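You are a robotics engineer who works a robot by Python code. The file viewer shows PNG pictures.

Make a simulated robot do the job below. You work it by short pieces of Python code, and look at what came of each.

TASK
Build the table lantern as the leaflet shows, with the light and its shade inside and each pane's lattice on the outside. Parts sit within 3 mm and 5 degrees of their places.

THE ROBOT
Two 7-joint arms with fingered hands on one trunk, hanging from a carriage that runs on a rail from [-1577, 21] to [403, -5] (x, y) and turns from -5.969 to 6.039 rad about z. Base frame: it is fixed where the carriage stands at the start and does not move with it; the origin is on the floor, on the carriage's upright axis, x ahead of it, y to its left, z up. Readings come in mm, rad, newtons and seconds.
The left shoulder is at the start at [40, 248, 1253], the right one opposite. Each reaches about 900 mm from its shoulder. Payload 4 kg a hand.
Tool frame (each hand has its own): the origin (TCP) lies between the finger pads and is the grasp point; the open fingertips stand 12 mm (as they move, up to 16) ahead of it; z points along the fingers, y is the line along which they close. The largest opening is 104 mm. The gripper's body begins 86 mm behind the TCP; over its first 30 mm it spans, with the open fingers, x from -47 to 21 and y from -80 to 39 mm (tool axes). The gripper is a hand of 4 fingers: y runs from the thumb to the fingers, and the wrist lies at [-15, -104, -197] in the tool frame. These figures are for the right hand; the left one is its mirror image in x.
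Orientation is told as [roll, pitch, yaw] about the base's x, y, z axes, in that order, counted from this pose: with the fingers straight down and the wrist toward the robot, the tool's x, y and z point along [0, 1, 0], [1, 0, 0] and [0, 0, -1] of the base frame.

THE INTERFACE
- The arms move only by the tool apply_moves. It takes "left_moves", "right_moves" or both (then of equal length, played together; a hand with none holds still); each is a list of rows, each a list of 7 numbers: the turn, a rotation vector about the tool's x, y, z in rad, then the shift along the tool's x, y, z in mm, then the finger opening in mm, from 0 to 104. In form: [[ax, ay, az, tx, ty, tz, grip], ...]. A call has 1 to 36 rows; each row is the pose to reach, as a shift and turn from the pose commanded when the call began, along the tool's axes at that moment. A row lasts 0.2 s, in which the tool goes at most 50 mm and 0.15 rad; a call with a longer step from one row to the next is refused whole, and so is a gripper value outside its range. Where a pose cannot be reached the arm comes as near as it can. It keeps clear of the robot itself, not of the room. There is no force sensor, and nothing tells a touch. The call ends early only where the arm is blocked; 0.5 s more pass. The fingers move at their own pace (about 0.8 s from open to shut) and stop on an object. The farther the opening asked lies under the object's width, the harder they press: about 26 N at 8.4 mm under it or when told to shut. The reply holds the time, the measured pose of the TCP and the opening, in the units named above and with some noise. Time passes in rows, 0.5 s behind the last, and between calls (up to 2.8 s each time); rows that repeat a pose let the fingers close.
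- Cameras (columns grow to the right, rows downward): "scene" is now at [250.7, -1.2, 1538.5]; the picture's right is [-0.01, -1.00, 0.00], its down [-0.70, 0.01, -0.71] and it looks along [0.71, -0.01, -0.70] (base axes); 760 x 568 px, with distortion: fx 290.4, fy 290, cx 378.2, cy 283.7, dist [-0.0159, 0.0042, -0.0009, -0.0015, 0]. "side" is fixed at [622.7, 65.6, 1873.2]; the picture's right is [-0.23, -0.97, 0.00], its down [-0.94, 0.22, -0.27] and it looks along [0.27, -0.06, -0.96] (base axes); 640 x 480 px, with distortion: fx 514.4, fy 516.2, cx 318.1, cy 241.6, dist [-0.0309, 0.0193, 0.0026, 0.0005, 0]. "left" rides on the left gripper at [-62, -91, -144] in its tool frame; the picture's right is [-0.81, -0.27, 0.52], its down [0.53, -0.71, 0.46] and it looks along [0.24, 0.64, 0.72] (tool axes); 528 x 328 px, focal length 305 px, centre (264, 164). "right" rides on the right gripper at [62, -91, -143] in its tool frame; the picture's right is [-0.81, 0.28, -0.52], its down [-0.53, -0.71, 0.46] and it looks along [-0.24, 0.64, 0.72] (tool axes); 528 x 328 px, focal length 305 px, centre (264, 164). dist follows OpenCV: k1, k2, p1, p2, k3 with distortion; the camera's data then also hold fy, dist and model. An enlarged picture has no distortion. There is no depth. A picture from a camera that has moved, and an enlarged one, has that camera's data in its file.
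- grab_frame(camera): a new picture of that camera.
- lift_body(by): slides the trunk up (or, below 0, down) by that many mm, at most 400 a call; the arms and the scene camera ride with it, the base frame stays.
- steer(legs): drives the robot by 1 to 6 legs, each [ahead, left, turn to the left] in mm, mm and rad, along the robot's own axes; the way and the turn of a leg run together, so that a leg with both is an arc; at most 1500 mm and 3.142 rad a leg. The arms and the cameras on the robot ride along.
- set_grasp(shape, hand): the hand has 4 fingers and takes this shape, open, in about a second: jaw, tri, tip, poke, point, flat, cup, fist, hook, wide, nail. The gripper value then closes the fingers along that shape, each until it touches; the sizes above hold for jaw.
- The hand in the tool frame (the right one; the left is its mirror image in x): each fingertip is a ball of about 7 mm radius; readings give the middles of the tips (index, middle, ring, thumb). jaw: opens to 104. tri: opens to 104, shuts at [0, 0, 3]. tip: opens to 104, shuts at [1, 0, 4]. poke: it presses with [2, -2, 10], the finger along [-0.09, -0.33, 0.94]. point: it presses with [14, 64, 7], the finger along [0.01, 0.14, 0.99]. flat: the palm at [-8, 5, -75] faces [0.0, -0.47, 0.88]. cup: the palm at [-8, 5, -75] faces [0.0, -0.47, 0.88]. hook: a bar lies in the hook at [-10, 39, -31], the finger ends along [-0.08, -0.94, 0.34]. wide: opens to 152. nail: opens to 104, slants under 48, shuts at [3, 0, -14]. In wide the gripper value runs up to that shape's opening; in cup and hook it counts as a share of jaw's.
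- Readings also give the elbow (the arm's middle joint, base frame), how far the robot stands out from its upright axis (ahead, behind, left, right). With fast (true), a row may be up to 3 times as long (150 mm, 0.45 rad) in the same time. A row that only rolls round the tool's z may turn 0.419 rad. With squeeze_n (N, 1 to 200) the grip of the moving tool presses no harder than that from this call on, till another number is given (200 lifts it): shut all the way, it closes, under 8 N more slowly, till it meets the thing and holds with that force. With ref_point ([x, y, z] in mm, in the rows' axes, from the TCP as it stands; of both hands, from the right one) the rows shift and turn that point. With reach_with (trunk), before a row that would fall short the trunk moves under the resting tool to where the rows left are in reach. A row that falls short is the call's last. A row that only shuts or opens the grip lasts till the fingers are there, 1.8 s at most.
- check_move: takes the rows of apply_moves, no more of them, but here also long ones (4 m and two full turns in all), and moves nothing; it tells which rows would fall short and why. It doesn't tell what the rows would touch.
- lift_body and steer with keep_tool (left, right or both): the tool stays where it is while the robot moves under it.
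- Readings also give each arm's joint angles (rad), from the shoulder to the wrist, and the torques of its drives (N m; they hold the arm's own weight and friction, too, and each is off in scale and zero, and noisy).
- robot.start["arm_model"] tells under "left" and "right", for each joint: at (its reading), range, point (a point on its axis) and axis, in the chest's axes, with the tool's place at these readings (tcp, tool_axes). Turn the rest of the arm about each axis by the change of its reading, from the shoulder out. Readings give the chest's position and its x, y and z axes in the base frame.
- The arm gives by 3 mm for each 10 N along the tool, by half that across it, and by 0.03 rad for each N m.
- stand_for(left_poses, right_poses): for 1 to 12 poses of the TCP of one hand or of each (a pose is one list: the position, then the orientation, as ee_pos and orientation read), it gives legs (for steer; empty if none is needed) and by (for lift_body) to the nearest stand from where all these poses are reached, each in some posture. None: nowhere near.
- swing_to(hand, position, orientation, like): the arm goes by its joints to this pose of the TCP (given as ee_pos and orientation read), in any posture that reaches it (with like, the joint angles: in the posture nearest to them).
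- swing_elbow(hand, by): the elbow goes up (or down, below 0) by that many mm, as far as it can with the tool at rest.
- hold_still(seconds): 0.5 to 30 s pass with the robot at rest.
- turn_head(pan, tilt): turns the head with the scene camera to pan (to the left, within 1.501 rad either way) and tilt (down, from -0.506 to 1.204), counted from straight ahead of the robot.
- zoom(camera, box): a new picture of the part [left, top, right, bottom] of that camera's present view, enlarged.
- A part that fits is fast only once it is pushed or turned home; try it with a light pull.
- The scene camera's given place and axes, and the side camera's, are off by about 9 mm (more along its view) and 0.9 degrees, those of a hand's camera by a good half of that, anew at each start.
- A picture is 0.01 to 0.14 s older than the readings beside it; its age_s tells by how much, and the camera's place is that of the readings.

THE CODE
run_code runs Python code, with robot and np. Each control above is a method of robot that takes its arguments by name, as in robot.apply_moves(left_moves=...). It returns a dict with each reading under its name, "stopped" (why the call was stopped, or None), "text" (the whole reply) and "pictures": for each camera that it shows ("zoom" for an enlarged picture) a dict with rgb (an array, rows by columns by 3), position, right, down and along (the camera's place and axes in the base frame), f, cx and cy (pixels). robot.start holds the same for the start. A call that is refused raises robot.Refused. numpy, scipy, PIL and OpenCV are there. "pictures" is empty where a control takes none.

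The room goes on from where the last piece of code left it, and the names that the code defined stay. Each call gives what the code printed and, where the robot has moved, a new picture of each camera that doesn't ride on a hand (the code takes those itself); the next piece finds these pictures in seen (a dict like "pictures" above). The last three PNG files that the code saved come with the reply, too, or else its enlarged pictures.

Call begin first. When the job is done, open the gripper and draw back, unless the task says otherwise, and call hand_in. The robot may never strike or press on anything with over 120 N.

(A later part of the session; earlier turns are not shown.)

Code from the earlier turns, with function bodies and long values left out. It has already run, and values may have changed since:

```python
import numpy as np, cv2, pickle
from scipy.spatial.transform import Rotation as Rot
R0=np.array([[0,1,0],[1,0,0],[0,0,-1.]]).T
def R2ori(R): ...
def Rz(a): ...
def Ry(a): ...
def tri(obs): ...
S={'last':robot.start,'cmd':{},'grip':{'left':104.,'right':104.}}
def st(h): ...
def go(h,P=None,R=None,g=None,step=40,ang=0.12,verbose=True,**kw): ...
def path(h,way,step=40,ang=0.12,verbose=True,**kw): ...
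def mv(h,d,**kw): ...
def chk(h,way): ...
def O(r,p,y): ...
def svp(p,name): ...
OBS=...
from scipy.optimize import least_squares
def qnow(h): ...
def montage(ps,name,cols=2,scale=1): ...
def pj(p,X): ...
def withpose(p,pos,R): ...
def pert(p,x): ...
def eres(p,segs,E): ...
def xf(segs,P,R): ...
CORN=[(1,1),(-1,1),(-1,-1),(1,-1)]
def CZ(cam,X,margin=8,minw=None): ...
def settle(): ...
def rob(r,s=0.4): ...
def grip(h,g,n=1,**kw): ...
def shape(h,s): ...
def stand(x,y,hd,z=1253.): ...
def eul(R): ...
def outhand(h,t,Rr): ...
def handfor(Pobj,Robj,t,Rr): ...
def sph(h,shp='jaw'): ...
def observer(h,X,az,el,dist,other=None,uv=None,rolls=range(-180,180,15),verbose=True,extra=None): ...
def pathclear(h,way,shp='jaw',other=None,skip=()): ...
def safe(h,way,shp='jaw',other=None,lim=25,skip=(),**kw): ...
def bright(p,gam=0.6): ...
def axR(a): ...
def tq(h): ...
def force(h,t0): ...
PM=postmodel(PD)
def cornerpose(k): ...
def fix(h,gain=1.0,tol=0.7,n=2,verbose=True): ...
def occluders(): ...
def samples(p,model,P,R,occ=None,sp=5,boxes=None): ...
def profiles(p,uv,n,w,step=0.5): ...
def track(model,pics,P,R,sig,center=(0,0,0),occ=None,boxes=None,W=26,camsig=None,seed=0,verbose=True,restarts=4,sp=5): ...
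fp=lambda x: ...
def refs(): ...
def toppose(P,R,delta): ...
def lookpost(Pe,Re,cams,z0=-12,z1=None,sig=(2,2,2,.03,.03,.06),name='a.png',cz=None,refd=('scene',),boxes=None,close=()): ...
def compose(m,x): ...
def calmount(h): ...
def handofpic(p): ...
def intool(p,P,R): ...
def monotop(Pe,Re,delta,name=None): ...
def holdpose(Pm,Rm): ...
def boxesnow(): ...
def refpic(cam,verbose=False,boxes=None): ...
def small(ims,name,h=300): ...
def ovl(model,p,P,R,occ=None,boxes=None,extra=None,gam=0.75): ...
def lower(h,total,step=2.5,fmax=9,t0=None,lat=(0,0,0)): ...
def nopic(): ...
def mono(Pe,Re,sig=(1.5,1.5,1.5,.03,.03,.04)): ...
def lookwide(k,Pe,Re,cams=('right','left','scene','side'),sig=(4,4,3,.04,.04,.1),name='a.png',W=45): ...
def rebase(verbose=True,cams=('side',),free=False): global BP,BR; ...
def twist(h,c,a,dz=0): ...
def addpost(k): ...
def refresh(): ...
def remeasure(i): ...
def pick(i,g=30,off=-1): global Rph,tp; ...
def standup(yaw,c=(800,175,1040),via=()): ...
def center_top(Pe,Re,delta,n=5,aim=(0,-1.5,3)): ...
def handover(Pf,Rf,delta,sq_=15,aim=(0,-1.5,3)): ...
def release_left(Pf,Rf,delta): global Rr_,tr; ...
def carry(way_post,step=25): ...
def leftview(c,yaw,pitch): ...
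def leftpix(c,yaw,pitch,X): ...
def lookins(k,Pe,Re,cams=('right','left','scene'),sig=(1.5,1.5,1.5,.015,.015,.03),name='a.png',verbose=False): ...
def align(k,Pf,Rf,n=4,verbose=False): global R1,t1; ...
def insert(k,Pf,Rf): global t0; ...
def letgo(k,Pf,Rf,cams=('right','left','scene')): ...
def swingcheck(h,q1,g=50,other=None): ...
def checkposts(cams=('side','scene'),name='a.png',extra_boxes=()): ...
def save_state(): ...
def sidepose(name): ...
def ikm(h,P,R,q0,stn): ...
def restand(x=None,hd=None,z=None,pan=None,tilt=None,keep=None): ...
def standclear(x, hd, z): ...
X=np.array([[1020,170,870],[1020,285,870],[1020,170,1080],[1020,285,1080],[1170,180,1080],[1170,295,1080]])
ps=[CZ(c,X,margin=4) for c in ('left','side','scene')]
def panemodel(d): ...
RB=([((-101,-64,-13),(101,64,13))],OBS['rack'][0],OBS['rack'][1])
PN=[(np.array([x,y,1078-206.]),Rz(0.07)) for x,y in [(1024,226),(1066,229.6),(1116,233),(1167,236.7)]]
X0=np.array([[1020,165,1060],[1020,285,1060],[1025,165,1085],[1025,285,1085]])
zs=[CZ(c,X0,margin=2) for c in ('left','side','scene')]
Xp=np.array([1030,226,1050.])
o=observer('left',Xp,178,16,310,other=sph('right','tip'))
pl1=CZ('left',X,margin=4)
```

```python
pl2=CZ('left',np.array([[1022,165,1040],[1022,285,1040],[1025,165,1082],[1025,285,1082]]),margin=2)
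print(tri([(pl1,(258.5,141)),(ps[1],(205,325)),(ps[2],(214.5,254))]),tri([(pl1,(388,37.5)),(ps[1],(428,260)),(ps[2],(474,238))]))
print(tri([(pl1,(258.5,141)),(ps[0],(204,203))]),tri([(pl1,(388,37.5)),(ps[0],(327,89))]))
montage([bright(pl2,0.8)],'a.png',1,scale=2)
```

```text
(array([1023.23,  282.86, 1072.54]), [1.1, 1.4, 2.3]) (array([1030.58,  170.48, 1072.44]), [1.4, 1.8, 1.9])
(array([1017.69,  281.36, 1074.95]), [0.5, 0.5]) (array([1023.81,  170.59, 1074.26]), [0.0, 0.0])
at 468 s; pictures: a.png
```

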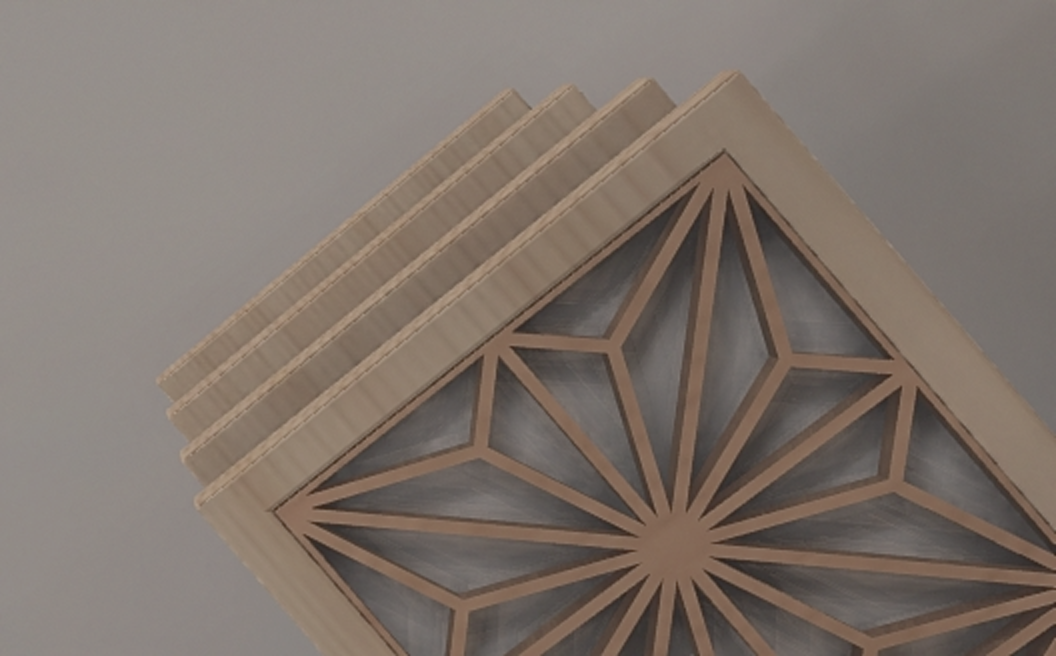

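```python
def fitdims(mk,d0,dsig,pics,P,R,sig,center,occs,boxes,camsig,ws=(6,4,3,2,2)):
    d0=np.array(d0,float); nd=len(d0); c0=np.array(center,float); x=np.zeros(6+nd+6*len(pics))
    S_=np.r_[sig,dsig,np.concatenate([np.r_[[camsig[p['cam']]*400]*3,[camsig[p['cam']]]*3] for p in pics])]
    def un(x):
        Rn=R@Rot.from_rotvec(x[3:6]).as_matrix(); return P+R@(c0+x[:3])-Rn@c0,Rn,d0+x[6:6+nd],[pert(p,x[6+nd+6*i:12+nd+6*i]) for i,p in enumerate(pics)]
    for w in ws:
        Pn,Rn,d,qs=un(x); m=mk(d); Es=[]
        for p,q,oc in zip(pics,qs,occs):
            Xs,n,K=samples(q,m,Pn,Rn,oc,5,boxes); uv=pj(q,Xs@Rn.T+Pn); ts,g=profiles(p,uv,n,w+1)
            loc=np.zeros_like(g,bool); loc[:,1:-1]=(g[:,1:-1]>=g[:,:-2])&(g[:,1:-1]>=g[:,2:]); gw=g*loc*np.exp(-0.5*(ts/(0.9*w))**2)
            j=np.clip(gw.argmax(1),1,len(ts)-2); r_=np.arange(len(j)); ok=(gw[r_,j]>0)&(g[r_,j]>2)
            den=g[r_,j-1]-2*g[r_,j]+g[r_,j+1]; off=np.where(den<0,0.25*(g[r_,j-1]-g[r_,j+1])/np.minimum(den,-1e-9),0)
            Es.append(np.c_[K,uv+n*(ts[j]+off)[:,None],np.minimum(1,g[r_,j]/10)][ok])
        def f(x):
            Pn,Rn,d,qs=un(x); sg=xf(mk(d)[0],Pn,Rn)
            return np.concatenate([rob(eres(q,sg,E),w/5)*0.5 for q,E in zip(qs,Es)]+[x/S_])
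        x=least_squares(f,x,x_scale=S_,max_nfev=20).x
    Pn,Rn,d,qs=un(x); sg=xf(mk(d)[0],Pn,Rn)
    print('dims',d,[(p['cam'],len(E),round(float(np.median(np.abs(eres(q,sg,E)/E[:,3]))),2)) for p,q,E in zip(pics,qs,Es)])
    return Pn,Rn,d,qs
ND=[112.3,206,5.5,11]; NM=panemodel(ND)
P0=np.array([1015.5,225.5,1074.5-206]); R0p=Rz(np.radians(3.5))@Ry(np.radians(1.3))
pp=[pl1,pl2,zs[0],zs[1],zs[2]]; big={'left':0.004,'side':0.003,'scene':0.004}
# per-picture coarse alignment first
pq=[]
for p in pp:
    Pa,Ra=track(NM,[p],P0,R0p,(2.5,2.5,2.5,.003,.003,.003),(0,0,190),None,[RB],camsig={p['cam']:1e-6},verbose=False,W=30)
    print(p['cam'],Pa-P0); D=R0p@Ra.T; pq.append(withpose(p,P0+D@(p['position']-Pa),D@p['_R']))
Pn,Rn,d,qs=fitdims(panemodel,ND,[1.5,.001,1,1.5],pq,P0,R0p,(3,3,3,.02,.02,.02),(0,0,190),[None]*5,[RB],big)
print(Pn,eul(Rn))
montage([ovl(panemodel(d),q,Pn,Rn,None,[RB]) for q in qs[:4]],'a.png',2)
```

```text
left [-2.82  2.04  1.28]
left [-2.39  1.93  0.84]
left [-0.16  0.35 -1.84]
side [ 2.25 -0.37  7.54]
scene [ 1.66 -0.51 -1.72]
dims [112.31 206.     5.36  10.83] [('left', 268, 0.28), ('left', 313, 0.21), ('left', 295, 0.18), ('side', 464, 0.17), ('scene', 431, 0.24)]
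[1016.98  225.84  868.38] [0.08 0.9  3.57]
at 468 s; pictures: a.png
```

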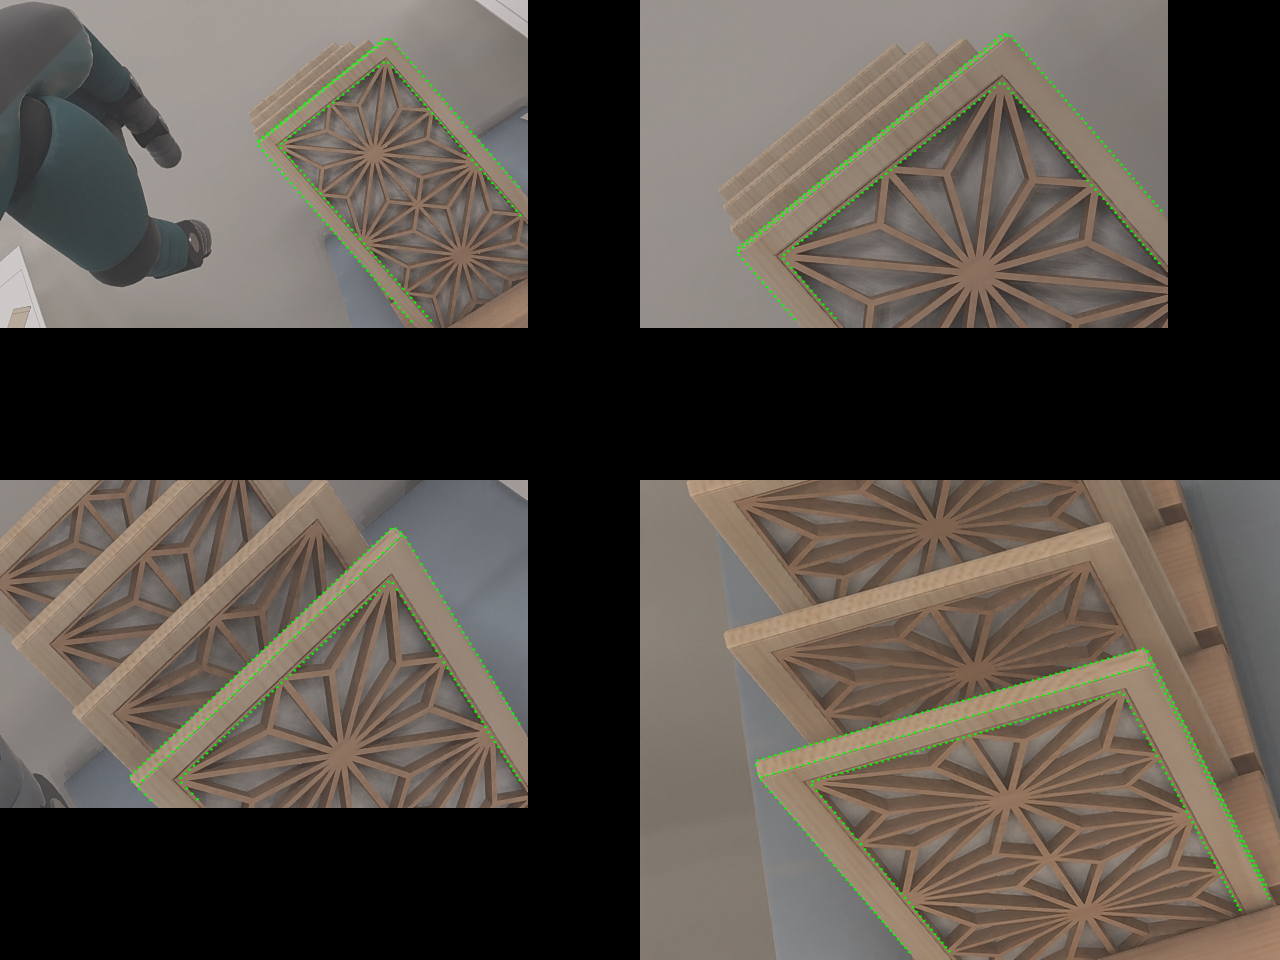

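```python
ND=[113.0,206,5.5,10.9]; NM=panemodel(ND)
safe('left',[(np.array([800,290,1250.]),O(0,0,-10),None)],'tip')
# survey stands for the far pane: pickup -> carry -> insertion
def reachpath(h,way,stn,q0,step=30):
    P,R=way[0]; q,e,m=ikm(h,P,R,q0,stn); worst=(e,m); out=[]
    for (P0,R0_),(P1,R1) in zip(way[:-1],way[1:]):
        rv=Rot.from_matrix(R0_.T@R1).as_rotvec(); n=max(1,int(max(np.linalg.norm(P1-P0)/60,np.linalg.norm(rv)/0.3)))
        for i in range(1,n+1):
            q,e,m=ikm(h,P0+(P1-P0)*i/n,R0_@Rot.from_rotvec(rv*i/n).as_matrix(),q,stn); worst=(max(worst[0],e),min(worst[1],m))
        out.append(q.copy())
    return np.round(worst,2),out
Pf_,Rf_=sidepose('far'); print(Pf_,eul(Rf_))
way=[(np.array([1021,226,1070.]),O(0,0,4)),(np.array([1021,226,1330.]),O(0,0,4)),(np.array([930,120,1340.]),O(0,0,-90)),(Pf_+[0,0,450],O(0,0,-198)),(Pf_+[0,0,410],O(0,0,-198)),(Pf_+[0,0,200],O(0,0,-198))]
for x,hd,z in [(397,-0.5,1550),(397,-0.5,1620),(397,-0.3,1620),(397,-0.3,1550),(397,-0.7,1620),(397,-0.7,1550),(397,0,1620),(300,-0.5,1620)]:
    w,qs_=reachpath('left',way,stand(x,-5,hd,z),qnow('left')); print(x,hd,z,w,qs_[-2],qs_[-1])
nopic()
```

```text
path {} 0.0 every row is in reach
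left pos [ 799.6  290.5 1249.8] ori [-0.3  0.  -9.9] open 31.0 err [-0.4  0.5 -0.2] [-0.28  0.05  0.15] q [ 1.49  1.11 -0.97  1.88  1.35 -1.54  0.54] elb [ 466.  523. 1268.]
[869.85 -23.4  889.41] [  0.     0.   161.72]
397 -0.5 1550 [0.  0.3] [ 1.87  0.74 -2.1   1.7   2.3  -1.58 -2.19] [ 1.4   0.61 -2.07  1.4   2.07 -1.37 -2.34]
397 -0.5 1620 [0.   0.34] [ 1.69  0.73 -2.07  1.64  2.2  -1.51 -2.21] [ 1.25  0.51 -2.07  1.2   2.06 -1.32 -2.43]
397 -0.3 1620 [0.   0.42] [ 1.69  0.39 -2.09  1.41  2.28 -1.55 -2.33] [ 1.14  0.22 -1.87  0.9   1.89 -1.51 -2.51]
397 -0.3 1550 [0.   0.34] [ 1.84  0.41 -2.1   1.47  2.38 -1.62 -2.31] [ 1.38  0.29 -2.07  1.15  2.11 -1.46 -2.44]
397 -0.7 1620 [0.   0.24] [ 1.7   1.07 -2.07  1.84  2.11 -1.5  -2.13] [ 1.25  0.81 -2.07  1.42  2.02 -1.21 -2.36]
397 -0.7 1550 [0.  0.2] [ 1.89  1.1  -2.1   1.9   2.21 -1.6  -2.08] [ 1.39  0.92 -2.07  1.61  2.02 -1.3  -2.26]
397 0 1620 [1.3  0.03] [ 1.62 -0.09 -2.08  0.98  2.31 -1.7  -2.52] [ 1.03 -0.37 -1.76  0.19  1.63 -1.65 -2.86]
300 -0.5 1620 [0.   0.27] [ 1.68  0.59 -2.12  1.23  2.26 -1.65 -2.47] [ 1.11  0.32 -1.8   0.6   1.92 -1.59 -2.73]
at 470 s; pictures: scene, side, n.png
```

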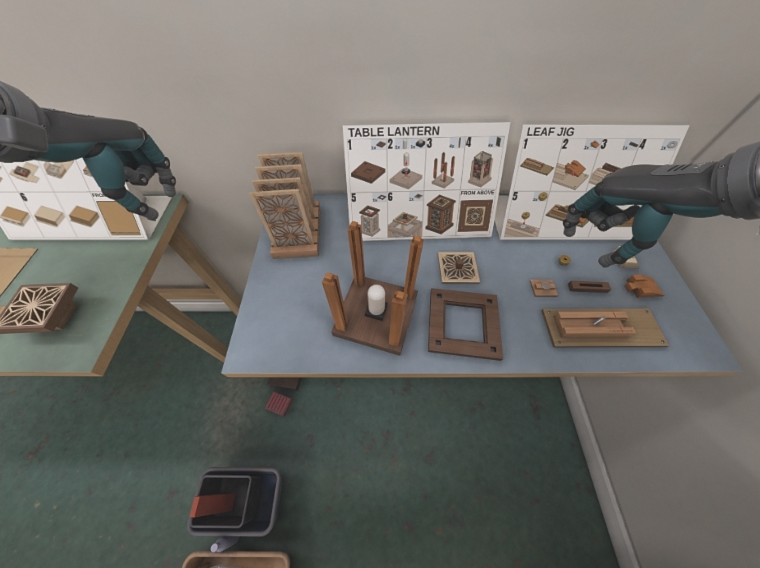

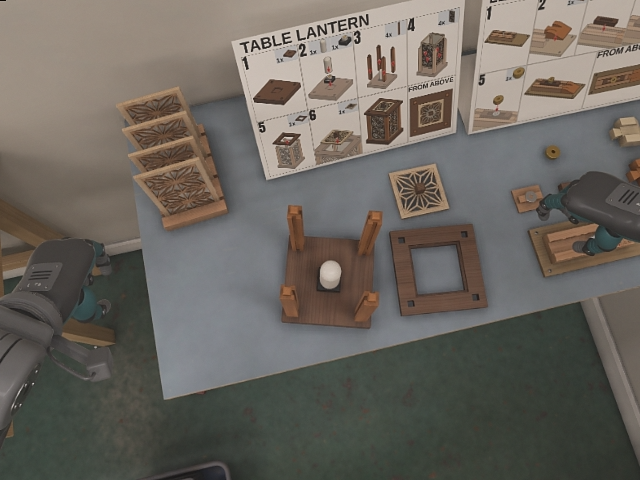

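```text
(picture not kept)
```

```python
restand(397,-0.45,1580,0.55,1.15); nopic()
```

```text
stand [400.8, -4.5, -0.448] [396.5, -4.4, 1575.9]
left pos [1017.1   30.2 1563.8] ori [ -0.1  -0.1 -34.8] open 31.0 err [0. 0. 0.] [ 0. -0. -0.] q [ 1.53  1.11 -1.01  1.87  1.36 -1.53  0.55] elb [ 810.  381. 1590.]
right pos [ 714.1 -476.9 1533.2] ori [-0.1 -0.2  5.3] open 44.3 err [0. 0. 0.] [ 0. -0. -0.] q [ 1.78  1.32 -1.36  2.02  1.67 -1.28  0.2 ] elb [ 290. -572. 1608.]
at 479 s; pictures: scene, side, n.png
```

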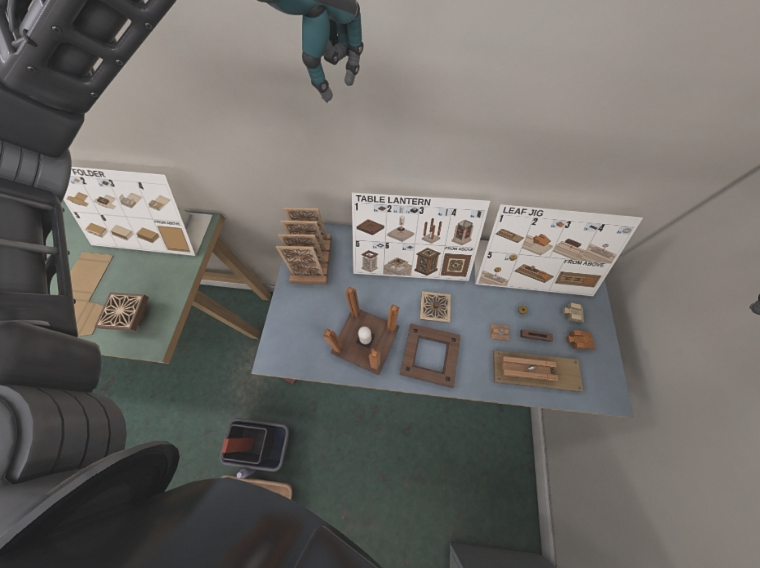

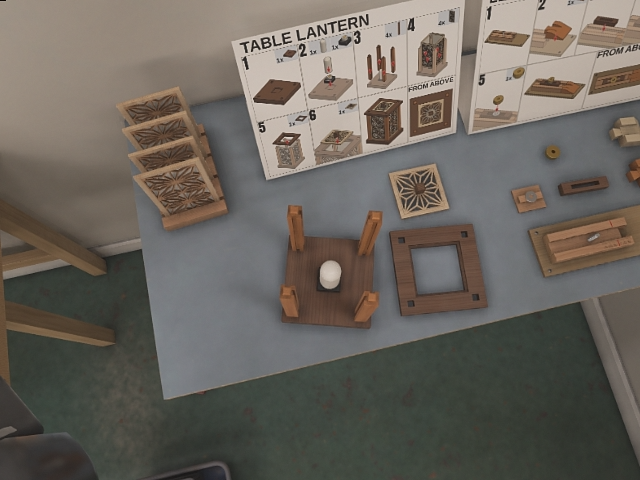

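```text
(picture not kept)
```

```python
safe('left',[(np.array([1015,200,1400.]),O(0,0,0),None),(np.array([1020,226,1125.]),O(0,0,3.6),None)],'tip',other=sph('right','tip'))
fix('left')
def panebox(P,R,z0=0,z1=None,m=4):
    z1=ND[1] if z1 is None else z1
    return np.array([P+R@[a*5,b*(ND[0]/2+m),z] for a,b in CORN for z in (z0-m,z1+m)])
PN[0]=(Pn,Rn)
pl=CZ('left',panebox(*PN[0],120),margin=10)
occ=occluders()
Pa,Ra=track(NM,[pl],*PN[0],(3,3,3,.01,.02,.02),(0,0,200),occ,[RB],camsig={'left':1e-5},W=40)
print(Pa+Ra@[0,0,206],eul(Ra))
svp(dict(rgb=ovl(NM,pl,Pa,Ra,occ,[RB])),'a.png'); print(S['last']['left_fingertips'])
```

```text
path {'pane0': 37, 'pane1': 40} 0.0 every row is in reach
left pos [1021.6  225.7 1125.9] ori [ 0.  -0.1  3.4] open 31.0 err [ 1.6 -0.3  0.9] [ 0.   -0.06 -0.16] q [ 0.9   1.41 -1.56  1.86  0.44 -0.81  1.58] elb [ 737.  460. 1524.]
left pos [1020.7  226.4 1126.7] ori [-0.4 -0.1  3.7] open 31.0 err [0.7 0.4 1.7] [-0.39 -0.14  0.12] q [ 0.89  1.42 -1.56  1.86  0.43 -0.8   1.59] elb [ 732.  460. 1524.]
track 4.9 [('left', 296, 0.19, [-0.0, 0.0])]
[1024.46  227.05 1076.48] [0.06 1.05 3.84]
[[0.4, 21.5, 4.2], [8.8, -4.5, -46.8], [24.5, -6.9, -54.6], [0.0, -22.5, 2.1]]
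at 484 s; pictures: scene, side, a.png
```

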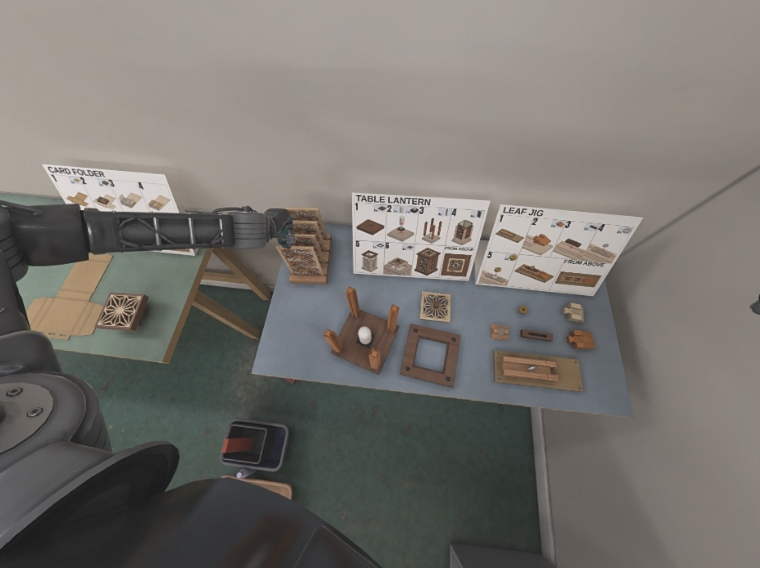

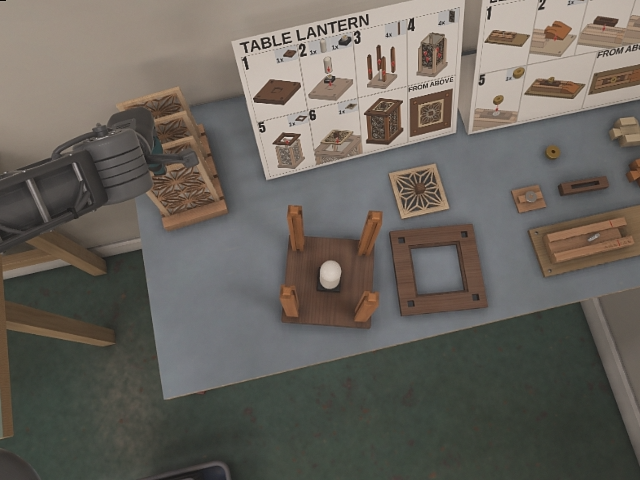

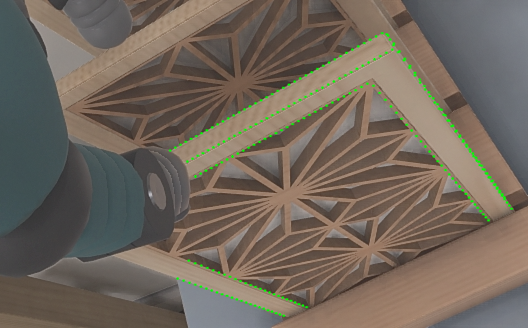

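```python
PN[0]=(Pa,Ra); top=Pa+Ra@[0,0,206]
Rg=O(0,0,eul(Ra)[2])
go('left',top+[0,0,30],Rg,22,verbose=False); fix('left',verbose=False)
go('left',top+[0,0,-4.5],Rg,22,step=10,verbose=False); fix('left')
pl=CZ('left',panebox(*PN[0],150),margin=10); occ=occluders()
Pa,Ra=track(NM,[pl],*PN[0],(2,2,2,.01,.02,.02),(0,0,200),occ,[RB],camsig={'left':1e-5},W=40)
t,Rr=intool(pl,Pa+Ra@[0,0,206],Ra); print('top in tool',t,eul(Rr@R0))
svp(dict(rgb=ovl(NM,pl,Pa,Ra,occ,[RB])),'a.png')
```

```text
left pos [1024.   226.3 1072.9] ori [0.2 0.1 3.4] open 21.8 err [-0.46 -0.75  0.92] [ 0.17  0.07 -0.46] q [ 0.81  1.31 -1.57  1.72  0.33 -0.74  1.67] elb [ 747.  440. 1499.]
track 4.46 [('left', 248, 0.46, [-0.0, -0.0])]
top in tool [ 1.04 -3.55 -6.78] [ 0.25  0.13 -0.02]
at 490 s; pictures: scene, side, a.png
```

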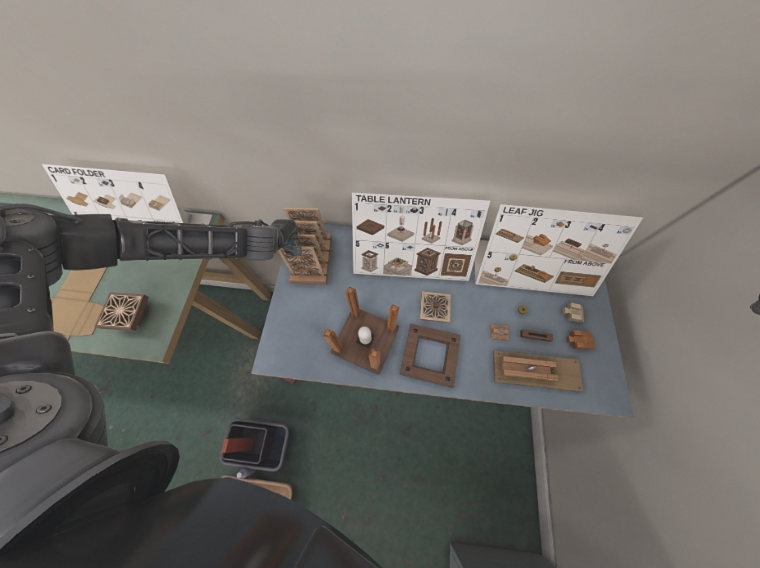

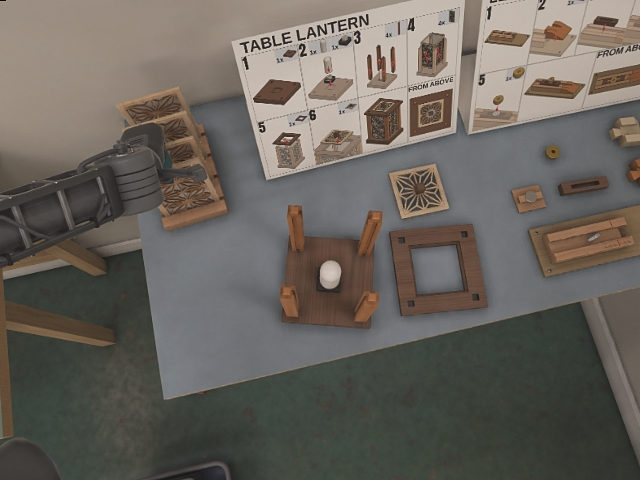

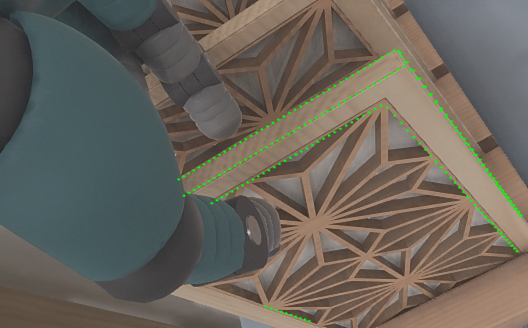

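```python
mv('left',[0,0,-1],verbose=False)
t0=tq('left')
grip('left',0,squeeze_n=15); settle(); st('left'); print(S['last']['left_fingertips'],force('left',t0))
p1=CZ('left',panebox(*PN[0],150),margin=10)
mv('left',[0,0,8],step=4); print(S['last']['left_fingertips'],force('left',t0))
p2=CZ('left',panebox(*PN[0],150),margin=10)
montage([p1,p2],'a.png',2)
```

```text
left pos [1023.6  227.2 1071.5] ori [0.1 0.  3.4] open 2.0 err [-0.86  0.15  0.52] [ 0.11  0.01 -0.46] q [ 0.81  1.31 -1.57  1.72  0.33 -0.74  1.67] elb [ 746.  440. 1495.]
[[-1.0, 7.0, 4.0], [8.5, -2.4, -54.2], [25.1, -7.0, -62.1], [-0.1, -8.3, 1.5]] [ 1.03 -0.14 -1.57]
left pos [1025.6  228.6 1079.4] ori [ 0.1 -0.1  3.4] open 1.7 err [1.14 1.55 0.42] [ 0.12 -0.11 -0.46] q [ 0.82  1.32 -1.56  1.73  0.35 -0.75  1.65] elb [ 746.  443. 1505.]
[[-1.0, 7.0, 4.0], [7.7, -1.2, -57.6], [24.4, -5.3, -66.0], [-0.2, -8.1, 3.1]] [ 1.56 -0.17 -2.35]
at 493 s; pictures: scene, side, a.png
```

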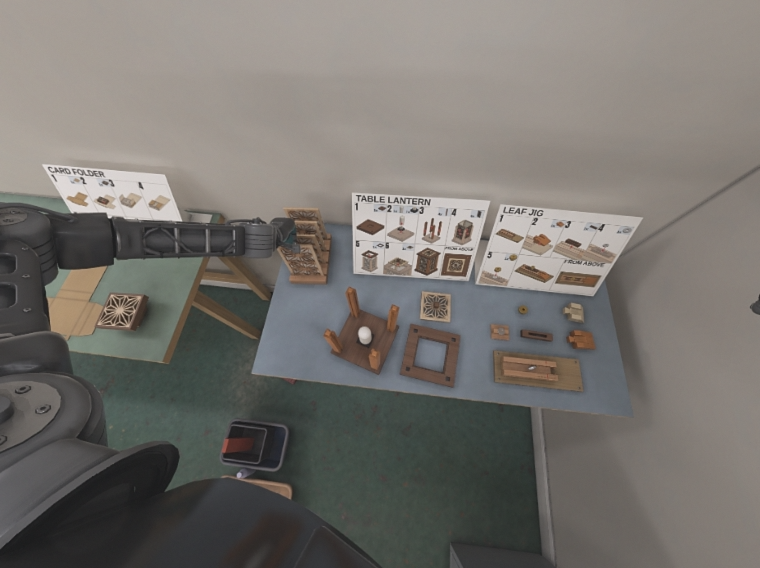

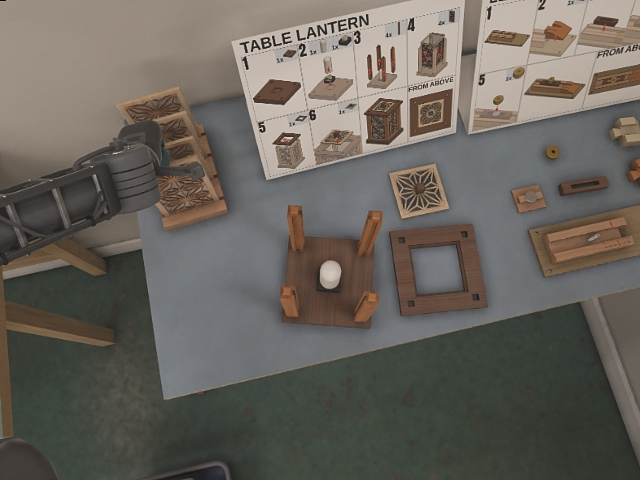

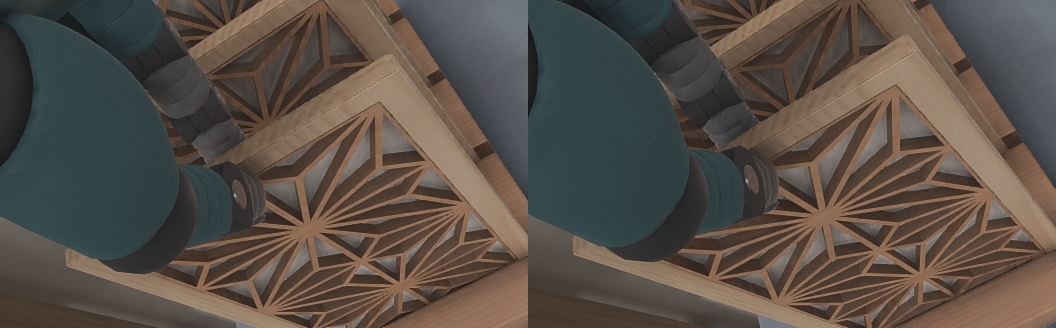

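```python
OBS.pop('pane0')
mv('left',[0,0,32],step=6); print(S['last']['left_fingertips'],force('left',t0))
HT=(np.array([0.5,-0.6,200.]),R0.T)   # pane origin and axes in the tool frame
def heldpane(h='left'): return outhand(h,*HT)
def measheld(h='left',name='a.png',sig=(2,2,2,.03,.03,.04),W=50):
    global HT
    P,R=heldpane(h); p=CZ(h,panebox(P,R,0),margin=4); occ=occluders()
    Pa,Ra=track(NM,[p],P,R,sig,(0,0,198),occ,None,camsig={h:1e-5},W=W)
    t,Rr=intool(p,Pa,Ra); print('in tool: top',t+Rr@[0,0,206],'bottom',t,'rot',eul(R0@Rr),' world eul',eul(Ra))
    if name: svp(dict(rgb=ovl(NM,p,Pa,Ra,occ)),name)
    return t,Rr
r=measheld()
```

```text
left pos [1023.5  227.  1110.7] ori [ 0.1 -0.1  3.4] open 1.6 err [-0.96 -0.05 -0.28] [ 0.12 -0.11 -0.46] q [ 0.85  1.39 -1.53  1.82  0.41 -0.79  1.59] elb [ 740.  455. 1516.]
[[-1.0, 7.0, 4.0], [7.7, -1.2, -57.6], [25.8, -5.2, -66.1], [-0.2, -8.1, 3.1]] [ 1.28 -0.35 -2.24]
track 4.54 [('left', 352, 0.26, [0.0, 0.0])]
in tool: top [ 1.67 -0.57 -4.17] bottom [  2.48 -12.07 201.5 ] rot [ 0.08  3.21 -2.59]  world eul [0.12 3.13 0.72]
at 495 s; pictures: scene, side, a.png
```

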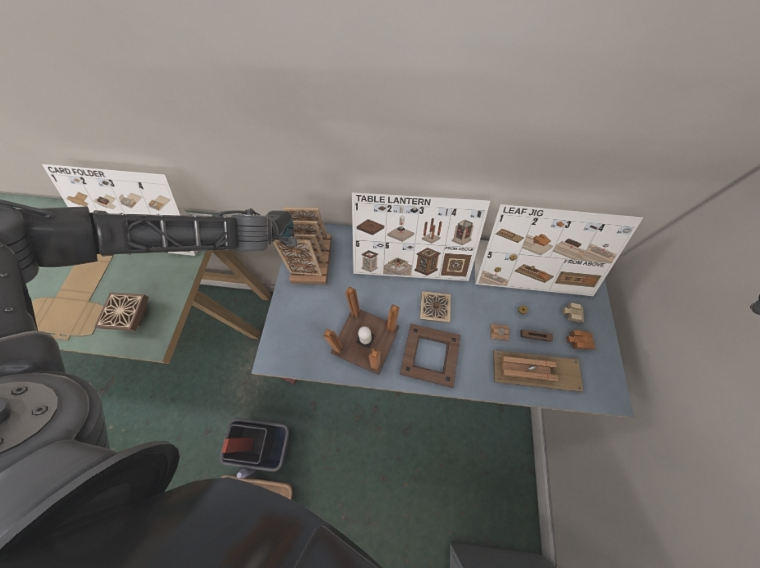

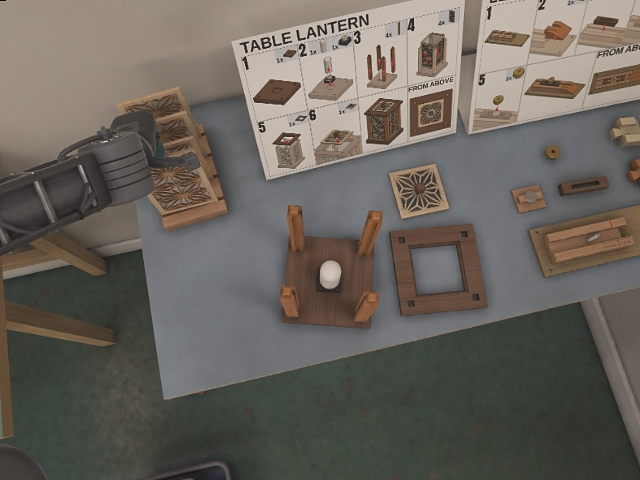

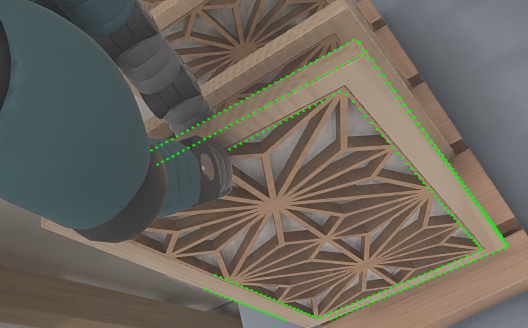

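```python
HT=r
go('left',[1015,222,1350],step=20)
r=measheld(name=None)
Ph,Rh=handfor(Pf_+[0,0,250],Rf_,*HT); print(Ph,np.degrees(R2ori(Rh)))
way=[(np.array([940,140,1355.]),O(0,0,-70),None),(np.array([890,50,1355.]),O(0,0,-140),None),(Ph,Rh,None)]
print(pathclear('left',way,'tip',sph('right','tip'))); print(chk('left',way)); nopic()
```

```text
left pos [1012.8  221.5 1351.7] ori [0.1 0.  3.4] open 1.6 err [-2.2 -0.5  1.7] [ 0.11  0.01 -0.46] q [ 1.08  1.69 -1.19  2.17  0.96 -1.15  1.17] elb [ 679.  497. 1587.]
track 4.43 [('left', 350, 0.32, [0.0, 0.0])]
in tool: top [ 0.81 -0.77 -4.45] bottom [  2.12 -13.43 201.15] rot [ 0.15  3.54 -3.5 ]  world eul [ 0.17  3.52 -0.18]
[ 869.54  -21.57 1341.28] [ -0.23  -3.2  164.32]
({}, np.float64(0.0))
left hand would fall short: row 3 (row 3: joint 3, 7 at its end (1 is at the shoulder); short by 18.0 mm and 1.239 rad; another posture of the arm reaches the last pose; with reach_with the robot looks for a place from which the rows are in reach)
left fingertips at the last pose, as now bent (base frame): [[861.0, -17.0, 1339.0], [871.0, -29.0, 1401.0], [869.0, -47.0, 1409.0], [876.0, -22.0, 1340.0]]
at 498 s; pictures: scene, side, n.png
```

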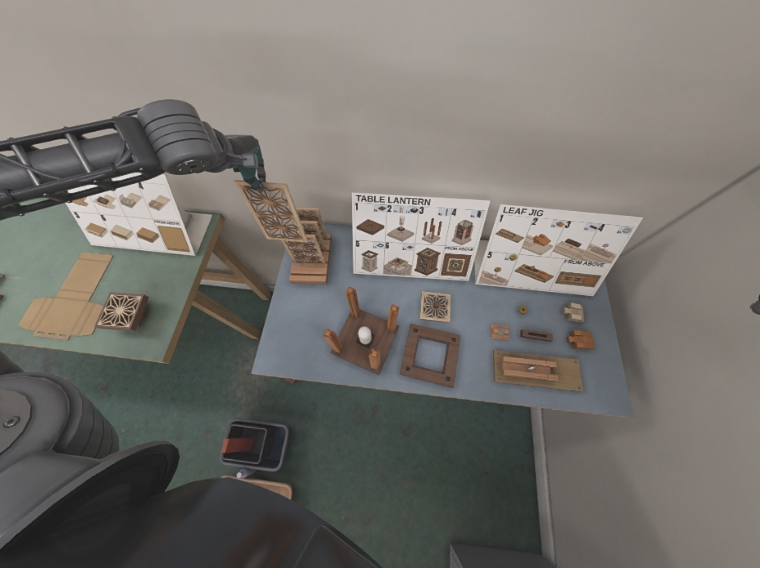

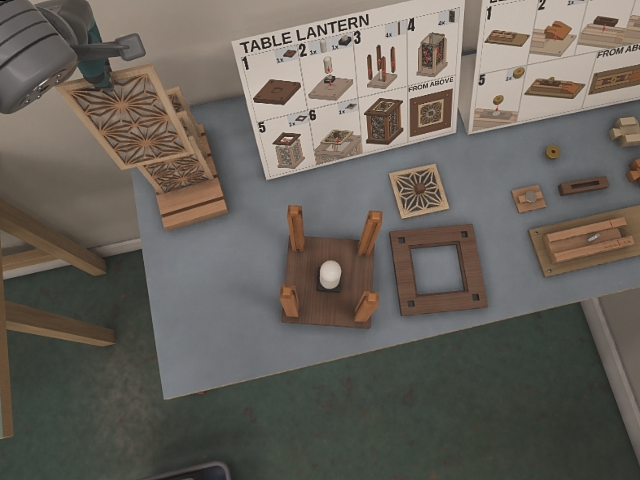

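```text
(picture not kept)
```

```python
path('left',way[:1],step=25,ang=0.09)
print(chk('left',way[1:])); r=measheld(name=None); nopic()
```

```text
left pos [ 939.8  139.7 1355.4] ori [ -0.2  -0.3 -70.4] open 1.6 err [-0.2 -0.3  0.4] [-0.4   0.1  -0.36] q [ 1.13  1.69 -1.22  2.13  1.84 -0.86 -0.45] elb [ 680.  497. 1592.]
every row is in reach
left fingertips at the last pose, as now bent (base frame): [[861.0, -17.0, 1339.0], [871.0, -29.0, 1401.0], [869.0, -47.0, 1409.0], [875.0, -22.0, 1340.0]]
track 4.93 [('left', 363, 0.28, [-0.0, 0.0])]
in tool: top [ 0.62 -0.75 -4.29] bottom [  0.91 -13.49 201.31] rot [-0.09  3.55 -2.73]  world eul [ -0.32   3.23 -73.24]
at 501 s; pictures: scene, side, n.png
```

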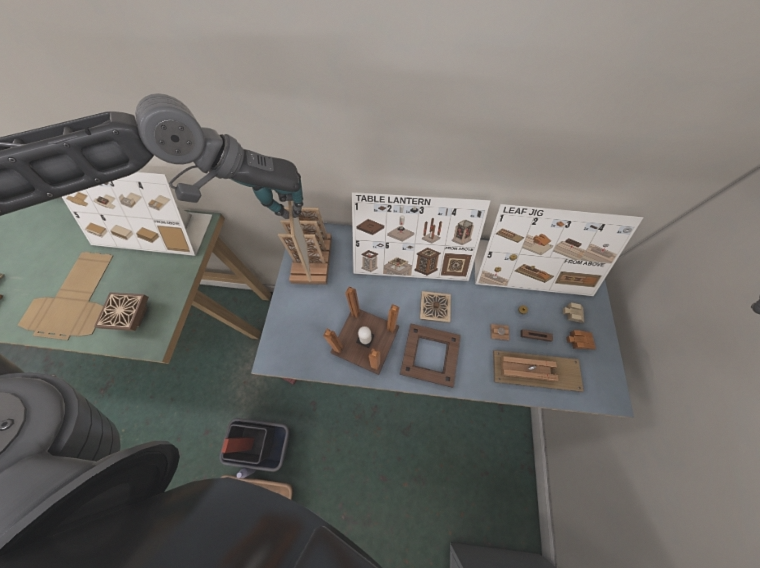

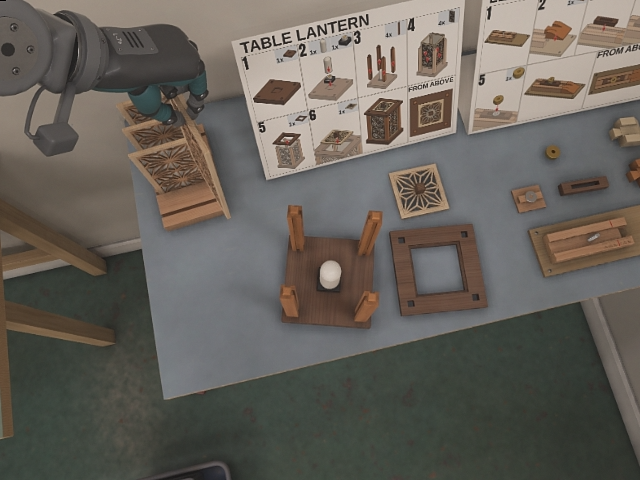

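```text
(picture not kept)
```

```python
HT=r; Ph,Rh=handfor(Pf_+[0,0,250],Rf_,*HT)
path('left',[way[1],(Ph,Rh,None)],step=25,ang=0.09); fix('left')
r=measheld()
print(chk('left',[(Ph-[0,0,250],Rh,None)]).split('\n')[0])
Xo=Pf_+[0,0,215]
for az,el,d in [(-108,25,300),(-120,25,300),(-135,25,300),(-108,40,300),(-95,25,300),(-150,30,320)]:
    o=observer('right',Xo,az,el,d,other=sph('left','tip'))
    if o: print(az,el,d,pathclear('right',[(o[0],o[1],None)],'tip',sph('left','tip')),chk('right',[(o[0],o[1],None)]).split('\n')[0])
```

```text
left pos [ 865.   -20.3 1343.4] ori [  0.1  -3.6 163.9] open 1.6 err [-4.04  2.22  2.22] [-0.17  0.11 -0.51] q [ 1.42  0.74 -1.48  1.62  2.1  -1.9  -1.99] elb [ 861.  268. 1538.]
left pos [ 869.1  -23.1 1341.1] ori [  0.1  -3.5 164.5] open 1.6 err [ 0.06 -0.58 -0.08] [-0.15 -0.01  0.06] q [ 1.42  0.73 -1.48  1.6   2.09 -1.9  -2.  ] elb [ 857.  267. 1537.]
track 5.17 [('left', 367, 0.27, [-0.0, 0.0])]
in tool: top [ 1.69 -0.46 -4.19] bottom [  0.95 -14.28 201.34] rot [-0.41  3.83 -3.  ]  world eul [ -0.23   0.26 161.39]
every row is in reach
observer [ 884.81 -175.28 1122.86] [ 37. -21.  32.] clear 71 margin 0.69 [ 0.73  0.28 -1.09  0.99  2.11 -0.88 -0.99]
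-108 25 300 ({}, np.float64(0.0)) every row is in reach
observer [ 869.76 -170.23 1149.91] [ 15. -33.  41.] clear 72 margin 0.86 [ 0.61  0.46 -1.07  1.39  2.   -0.61 -1.16]
-120 25 300 ({}, np.float64(0.0)) every row is in reach
observer [ 835.8  -162.65 1159.9 ] [  6. -34.  35.] clear 72 margin 0.79 [ 0.82  0.68 -1.53  1.72  1.24  0.   -0.24]
-135 25 300 ({}, np.float64(0.0)) every row is in reach
observer [ 873.99 -170.67 1148.29] [35. -3. 25.] clear 72 margin 0.81 [ 0.95  0.41 -1.4   1.27  1.85 -0.71 -0.27]
-108 40 300 ({}, np.float64(0.0)) every row is in reach
observer [ 876.5  -176.76 1096.31] [60.  7. 25.] clear 68 margin 0.36 [ 0.87  0.01 -1.12  0.39  2.1  -1.2  -0.61]
-95 25 300 ({}, np.float64(0.0)) every row is in reach
observer [ 787.69 -156.3  1175.11] [ 10. -29.  16.] clear 89 margin 0.48 [ 0.22  0.63 -0.97  2.03  0.2  -0.48  0.53]
-150 30 320 ({}, np.float64(0.0)) every row is in reach
at 509 s; pictures: scene, side, a.png
```

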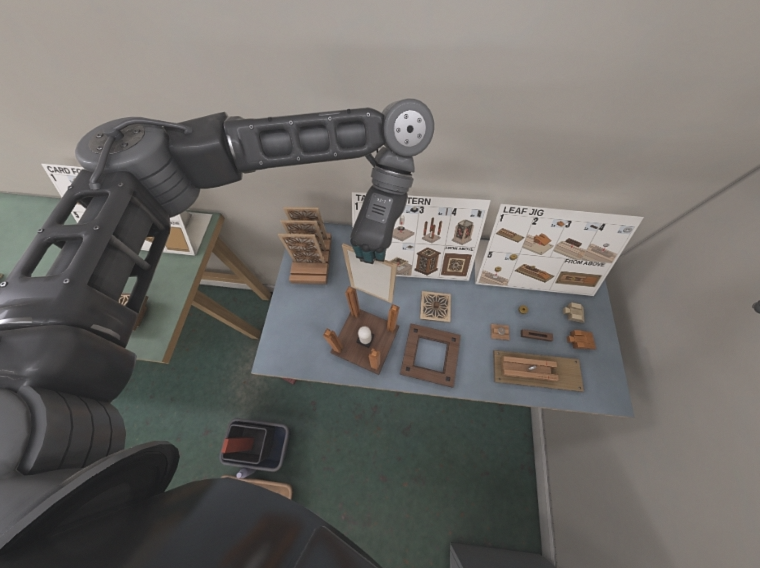

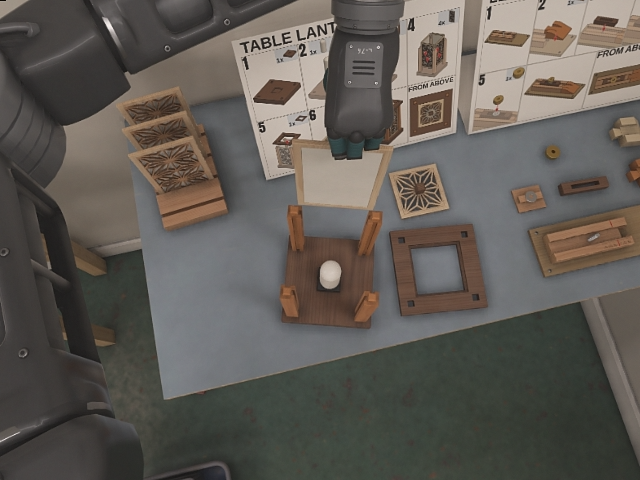

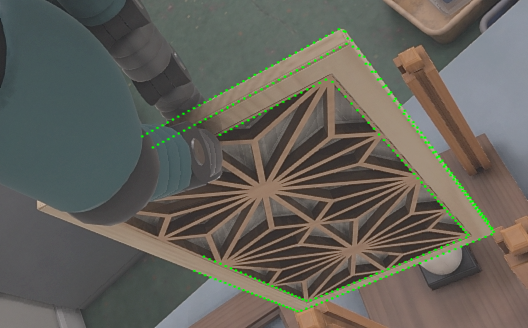

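```python
HT=r
o=observer('right',Xo,-118,27,310,other=sph('left','tip'))
safe('right',[(o[0],o[1],None)],'tip',other=sph('left','tip')); settle()
Ph,Rh=handfor(Pf_+[0,0,232],Rf_,*HT); go('left',Ph,Rh,step=10,verbose=False); fix('left')
def entrybox(Ps,Rs,z0=175,z1=262,w=80): return np.array([Ps+Rs@[a*14,b*w,z] for a,b in CORN for z in (z0,z1)])
pe={c:CZ(c,entrybox(Pf_,Rf_),margin=3) for c in ('right','left','side','scene')}
occ=occluders(); Pp,Rp=heldpane(); ims=[]
for c,p in pe.items():
    q=dict(p); q['rgb']=ovl(NM,q,Pp,Rp,occ,boxesnow())
    for k in (0,3): q['rgb']=ovl(PM,q,*cornerpose(k),occ,[(NM[1],Pp,Rp)],gam=1)
    ims.append(q['rgb'])
montage(ims,'a.png',2)
```

```text
observer [ 863.3  -181.02 1143.56] [ 27. -25.  31.] clear 75 margin 0.86 [ 0.66  0.48 -1.13  1.37  2.   -0.61 -0.91]
path {} 0.0 every row is in reach
right pos [ 864.1 -184.4 1143.7] ori [ 27.1 -25.4  31.2] open 44.3 err [ 0.8  -3.38  0.14] [0.02 0.05 0.07] q [ 0.74  0.51 -1.25  1.35  2.15 -0.57 -0.99] elb [ 457. -456. 1367.]
left pos [ 868.9  -22.9 1323.8] ori [  0.2  -3.8 164.7] open 1.6 err [-0.68 -1.31  0.55] [ 0.02 -0.07 -0.03] q [ 1.38  0.73 -1.49  1.59  2.06 -1.87 -2.02] elb [ 859.  264. 1528.]
at 515 s; pictures: scene, side, a.png
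```

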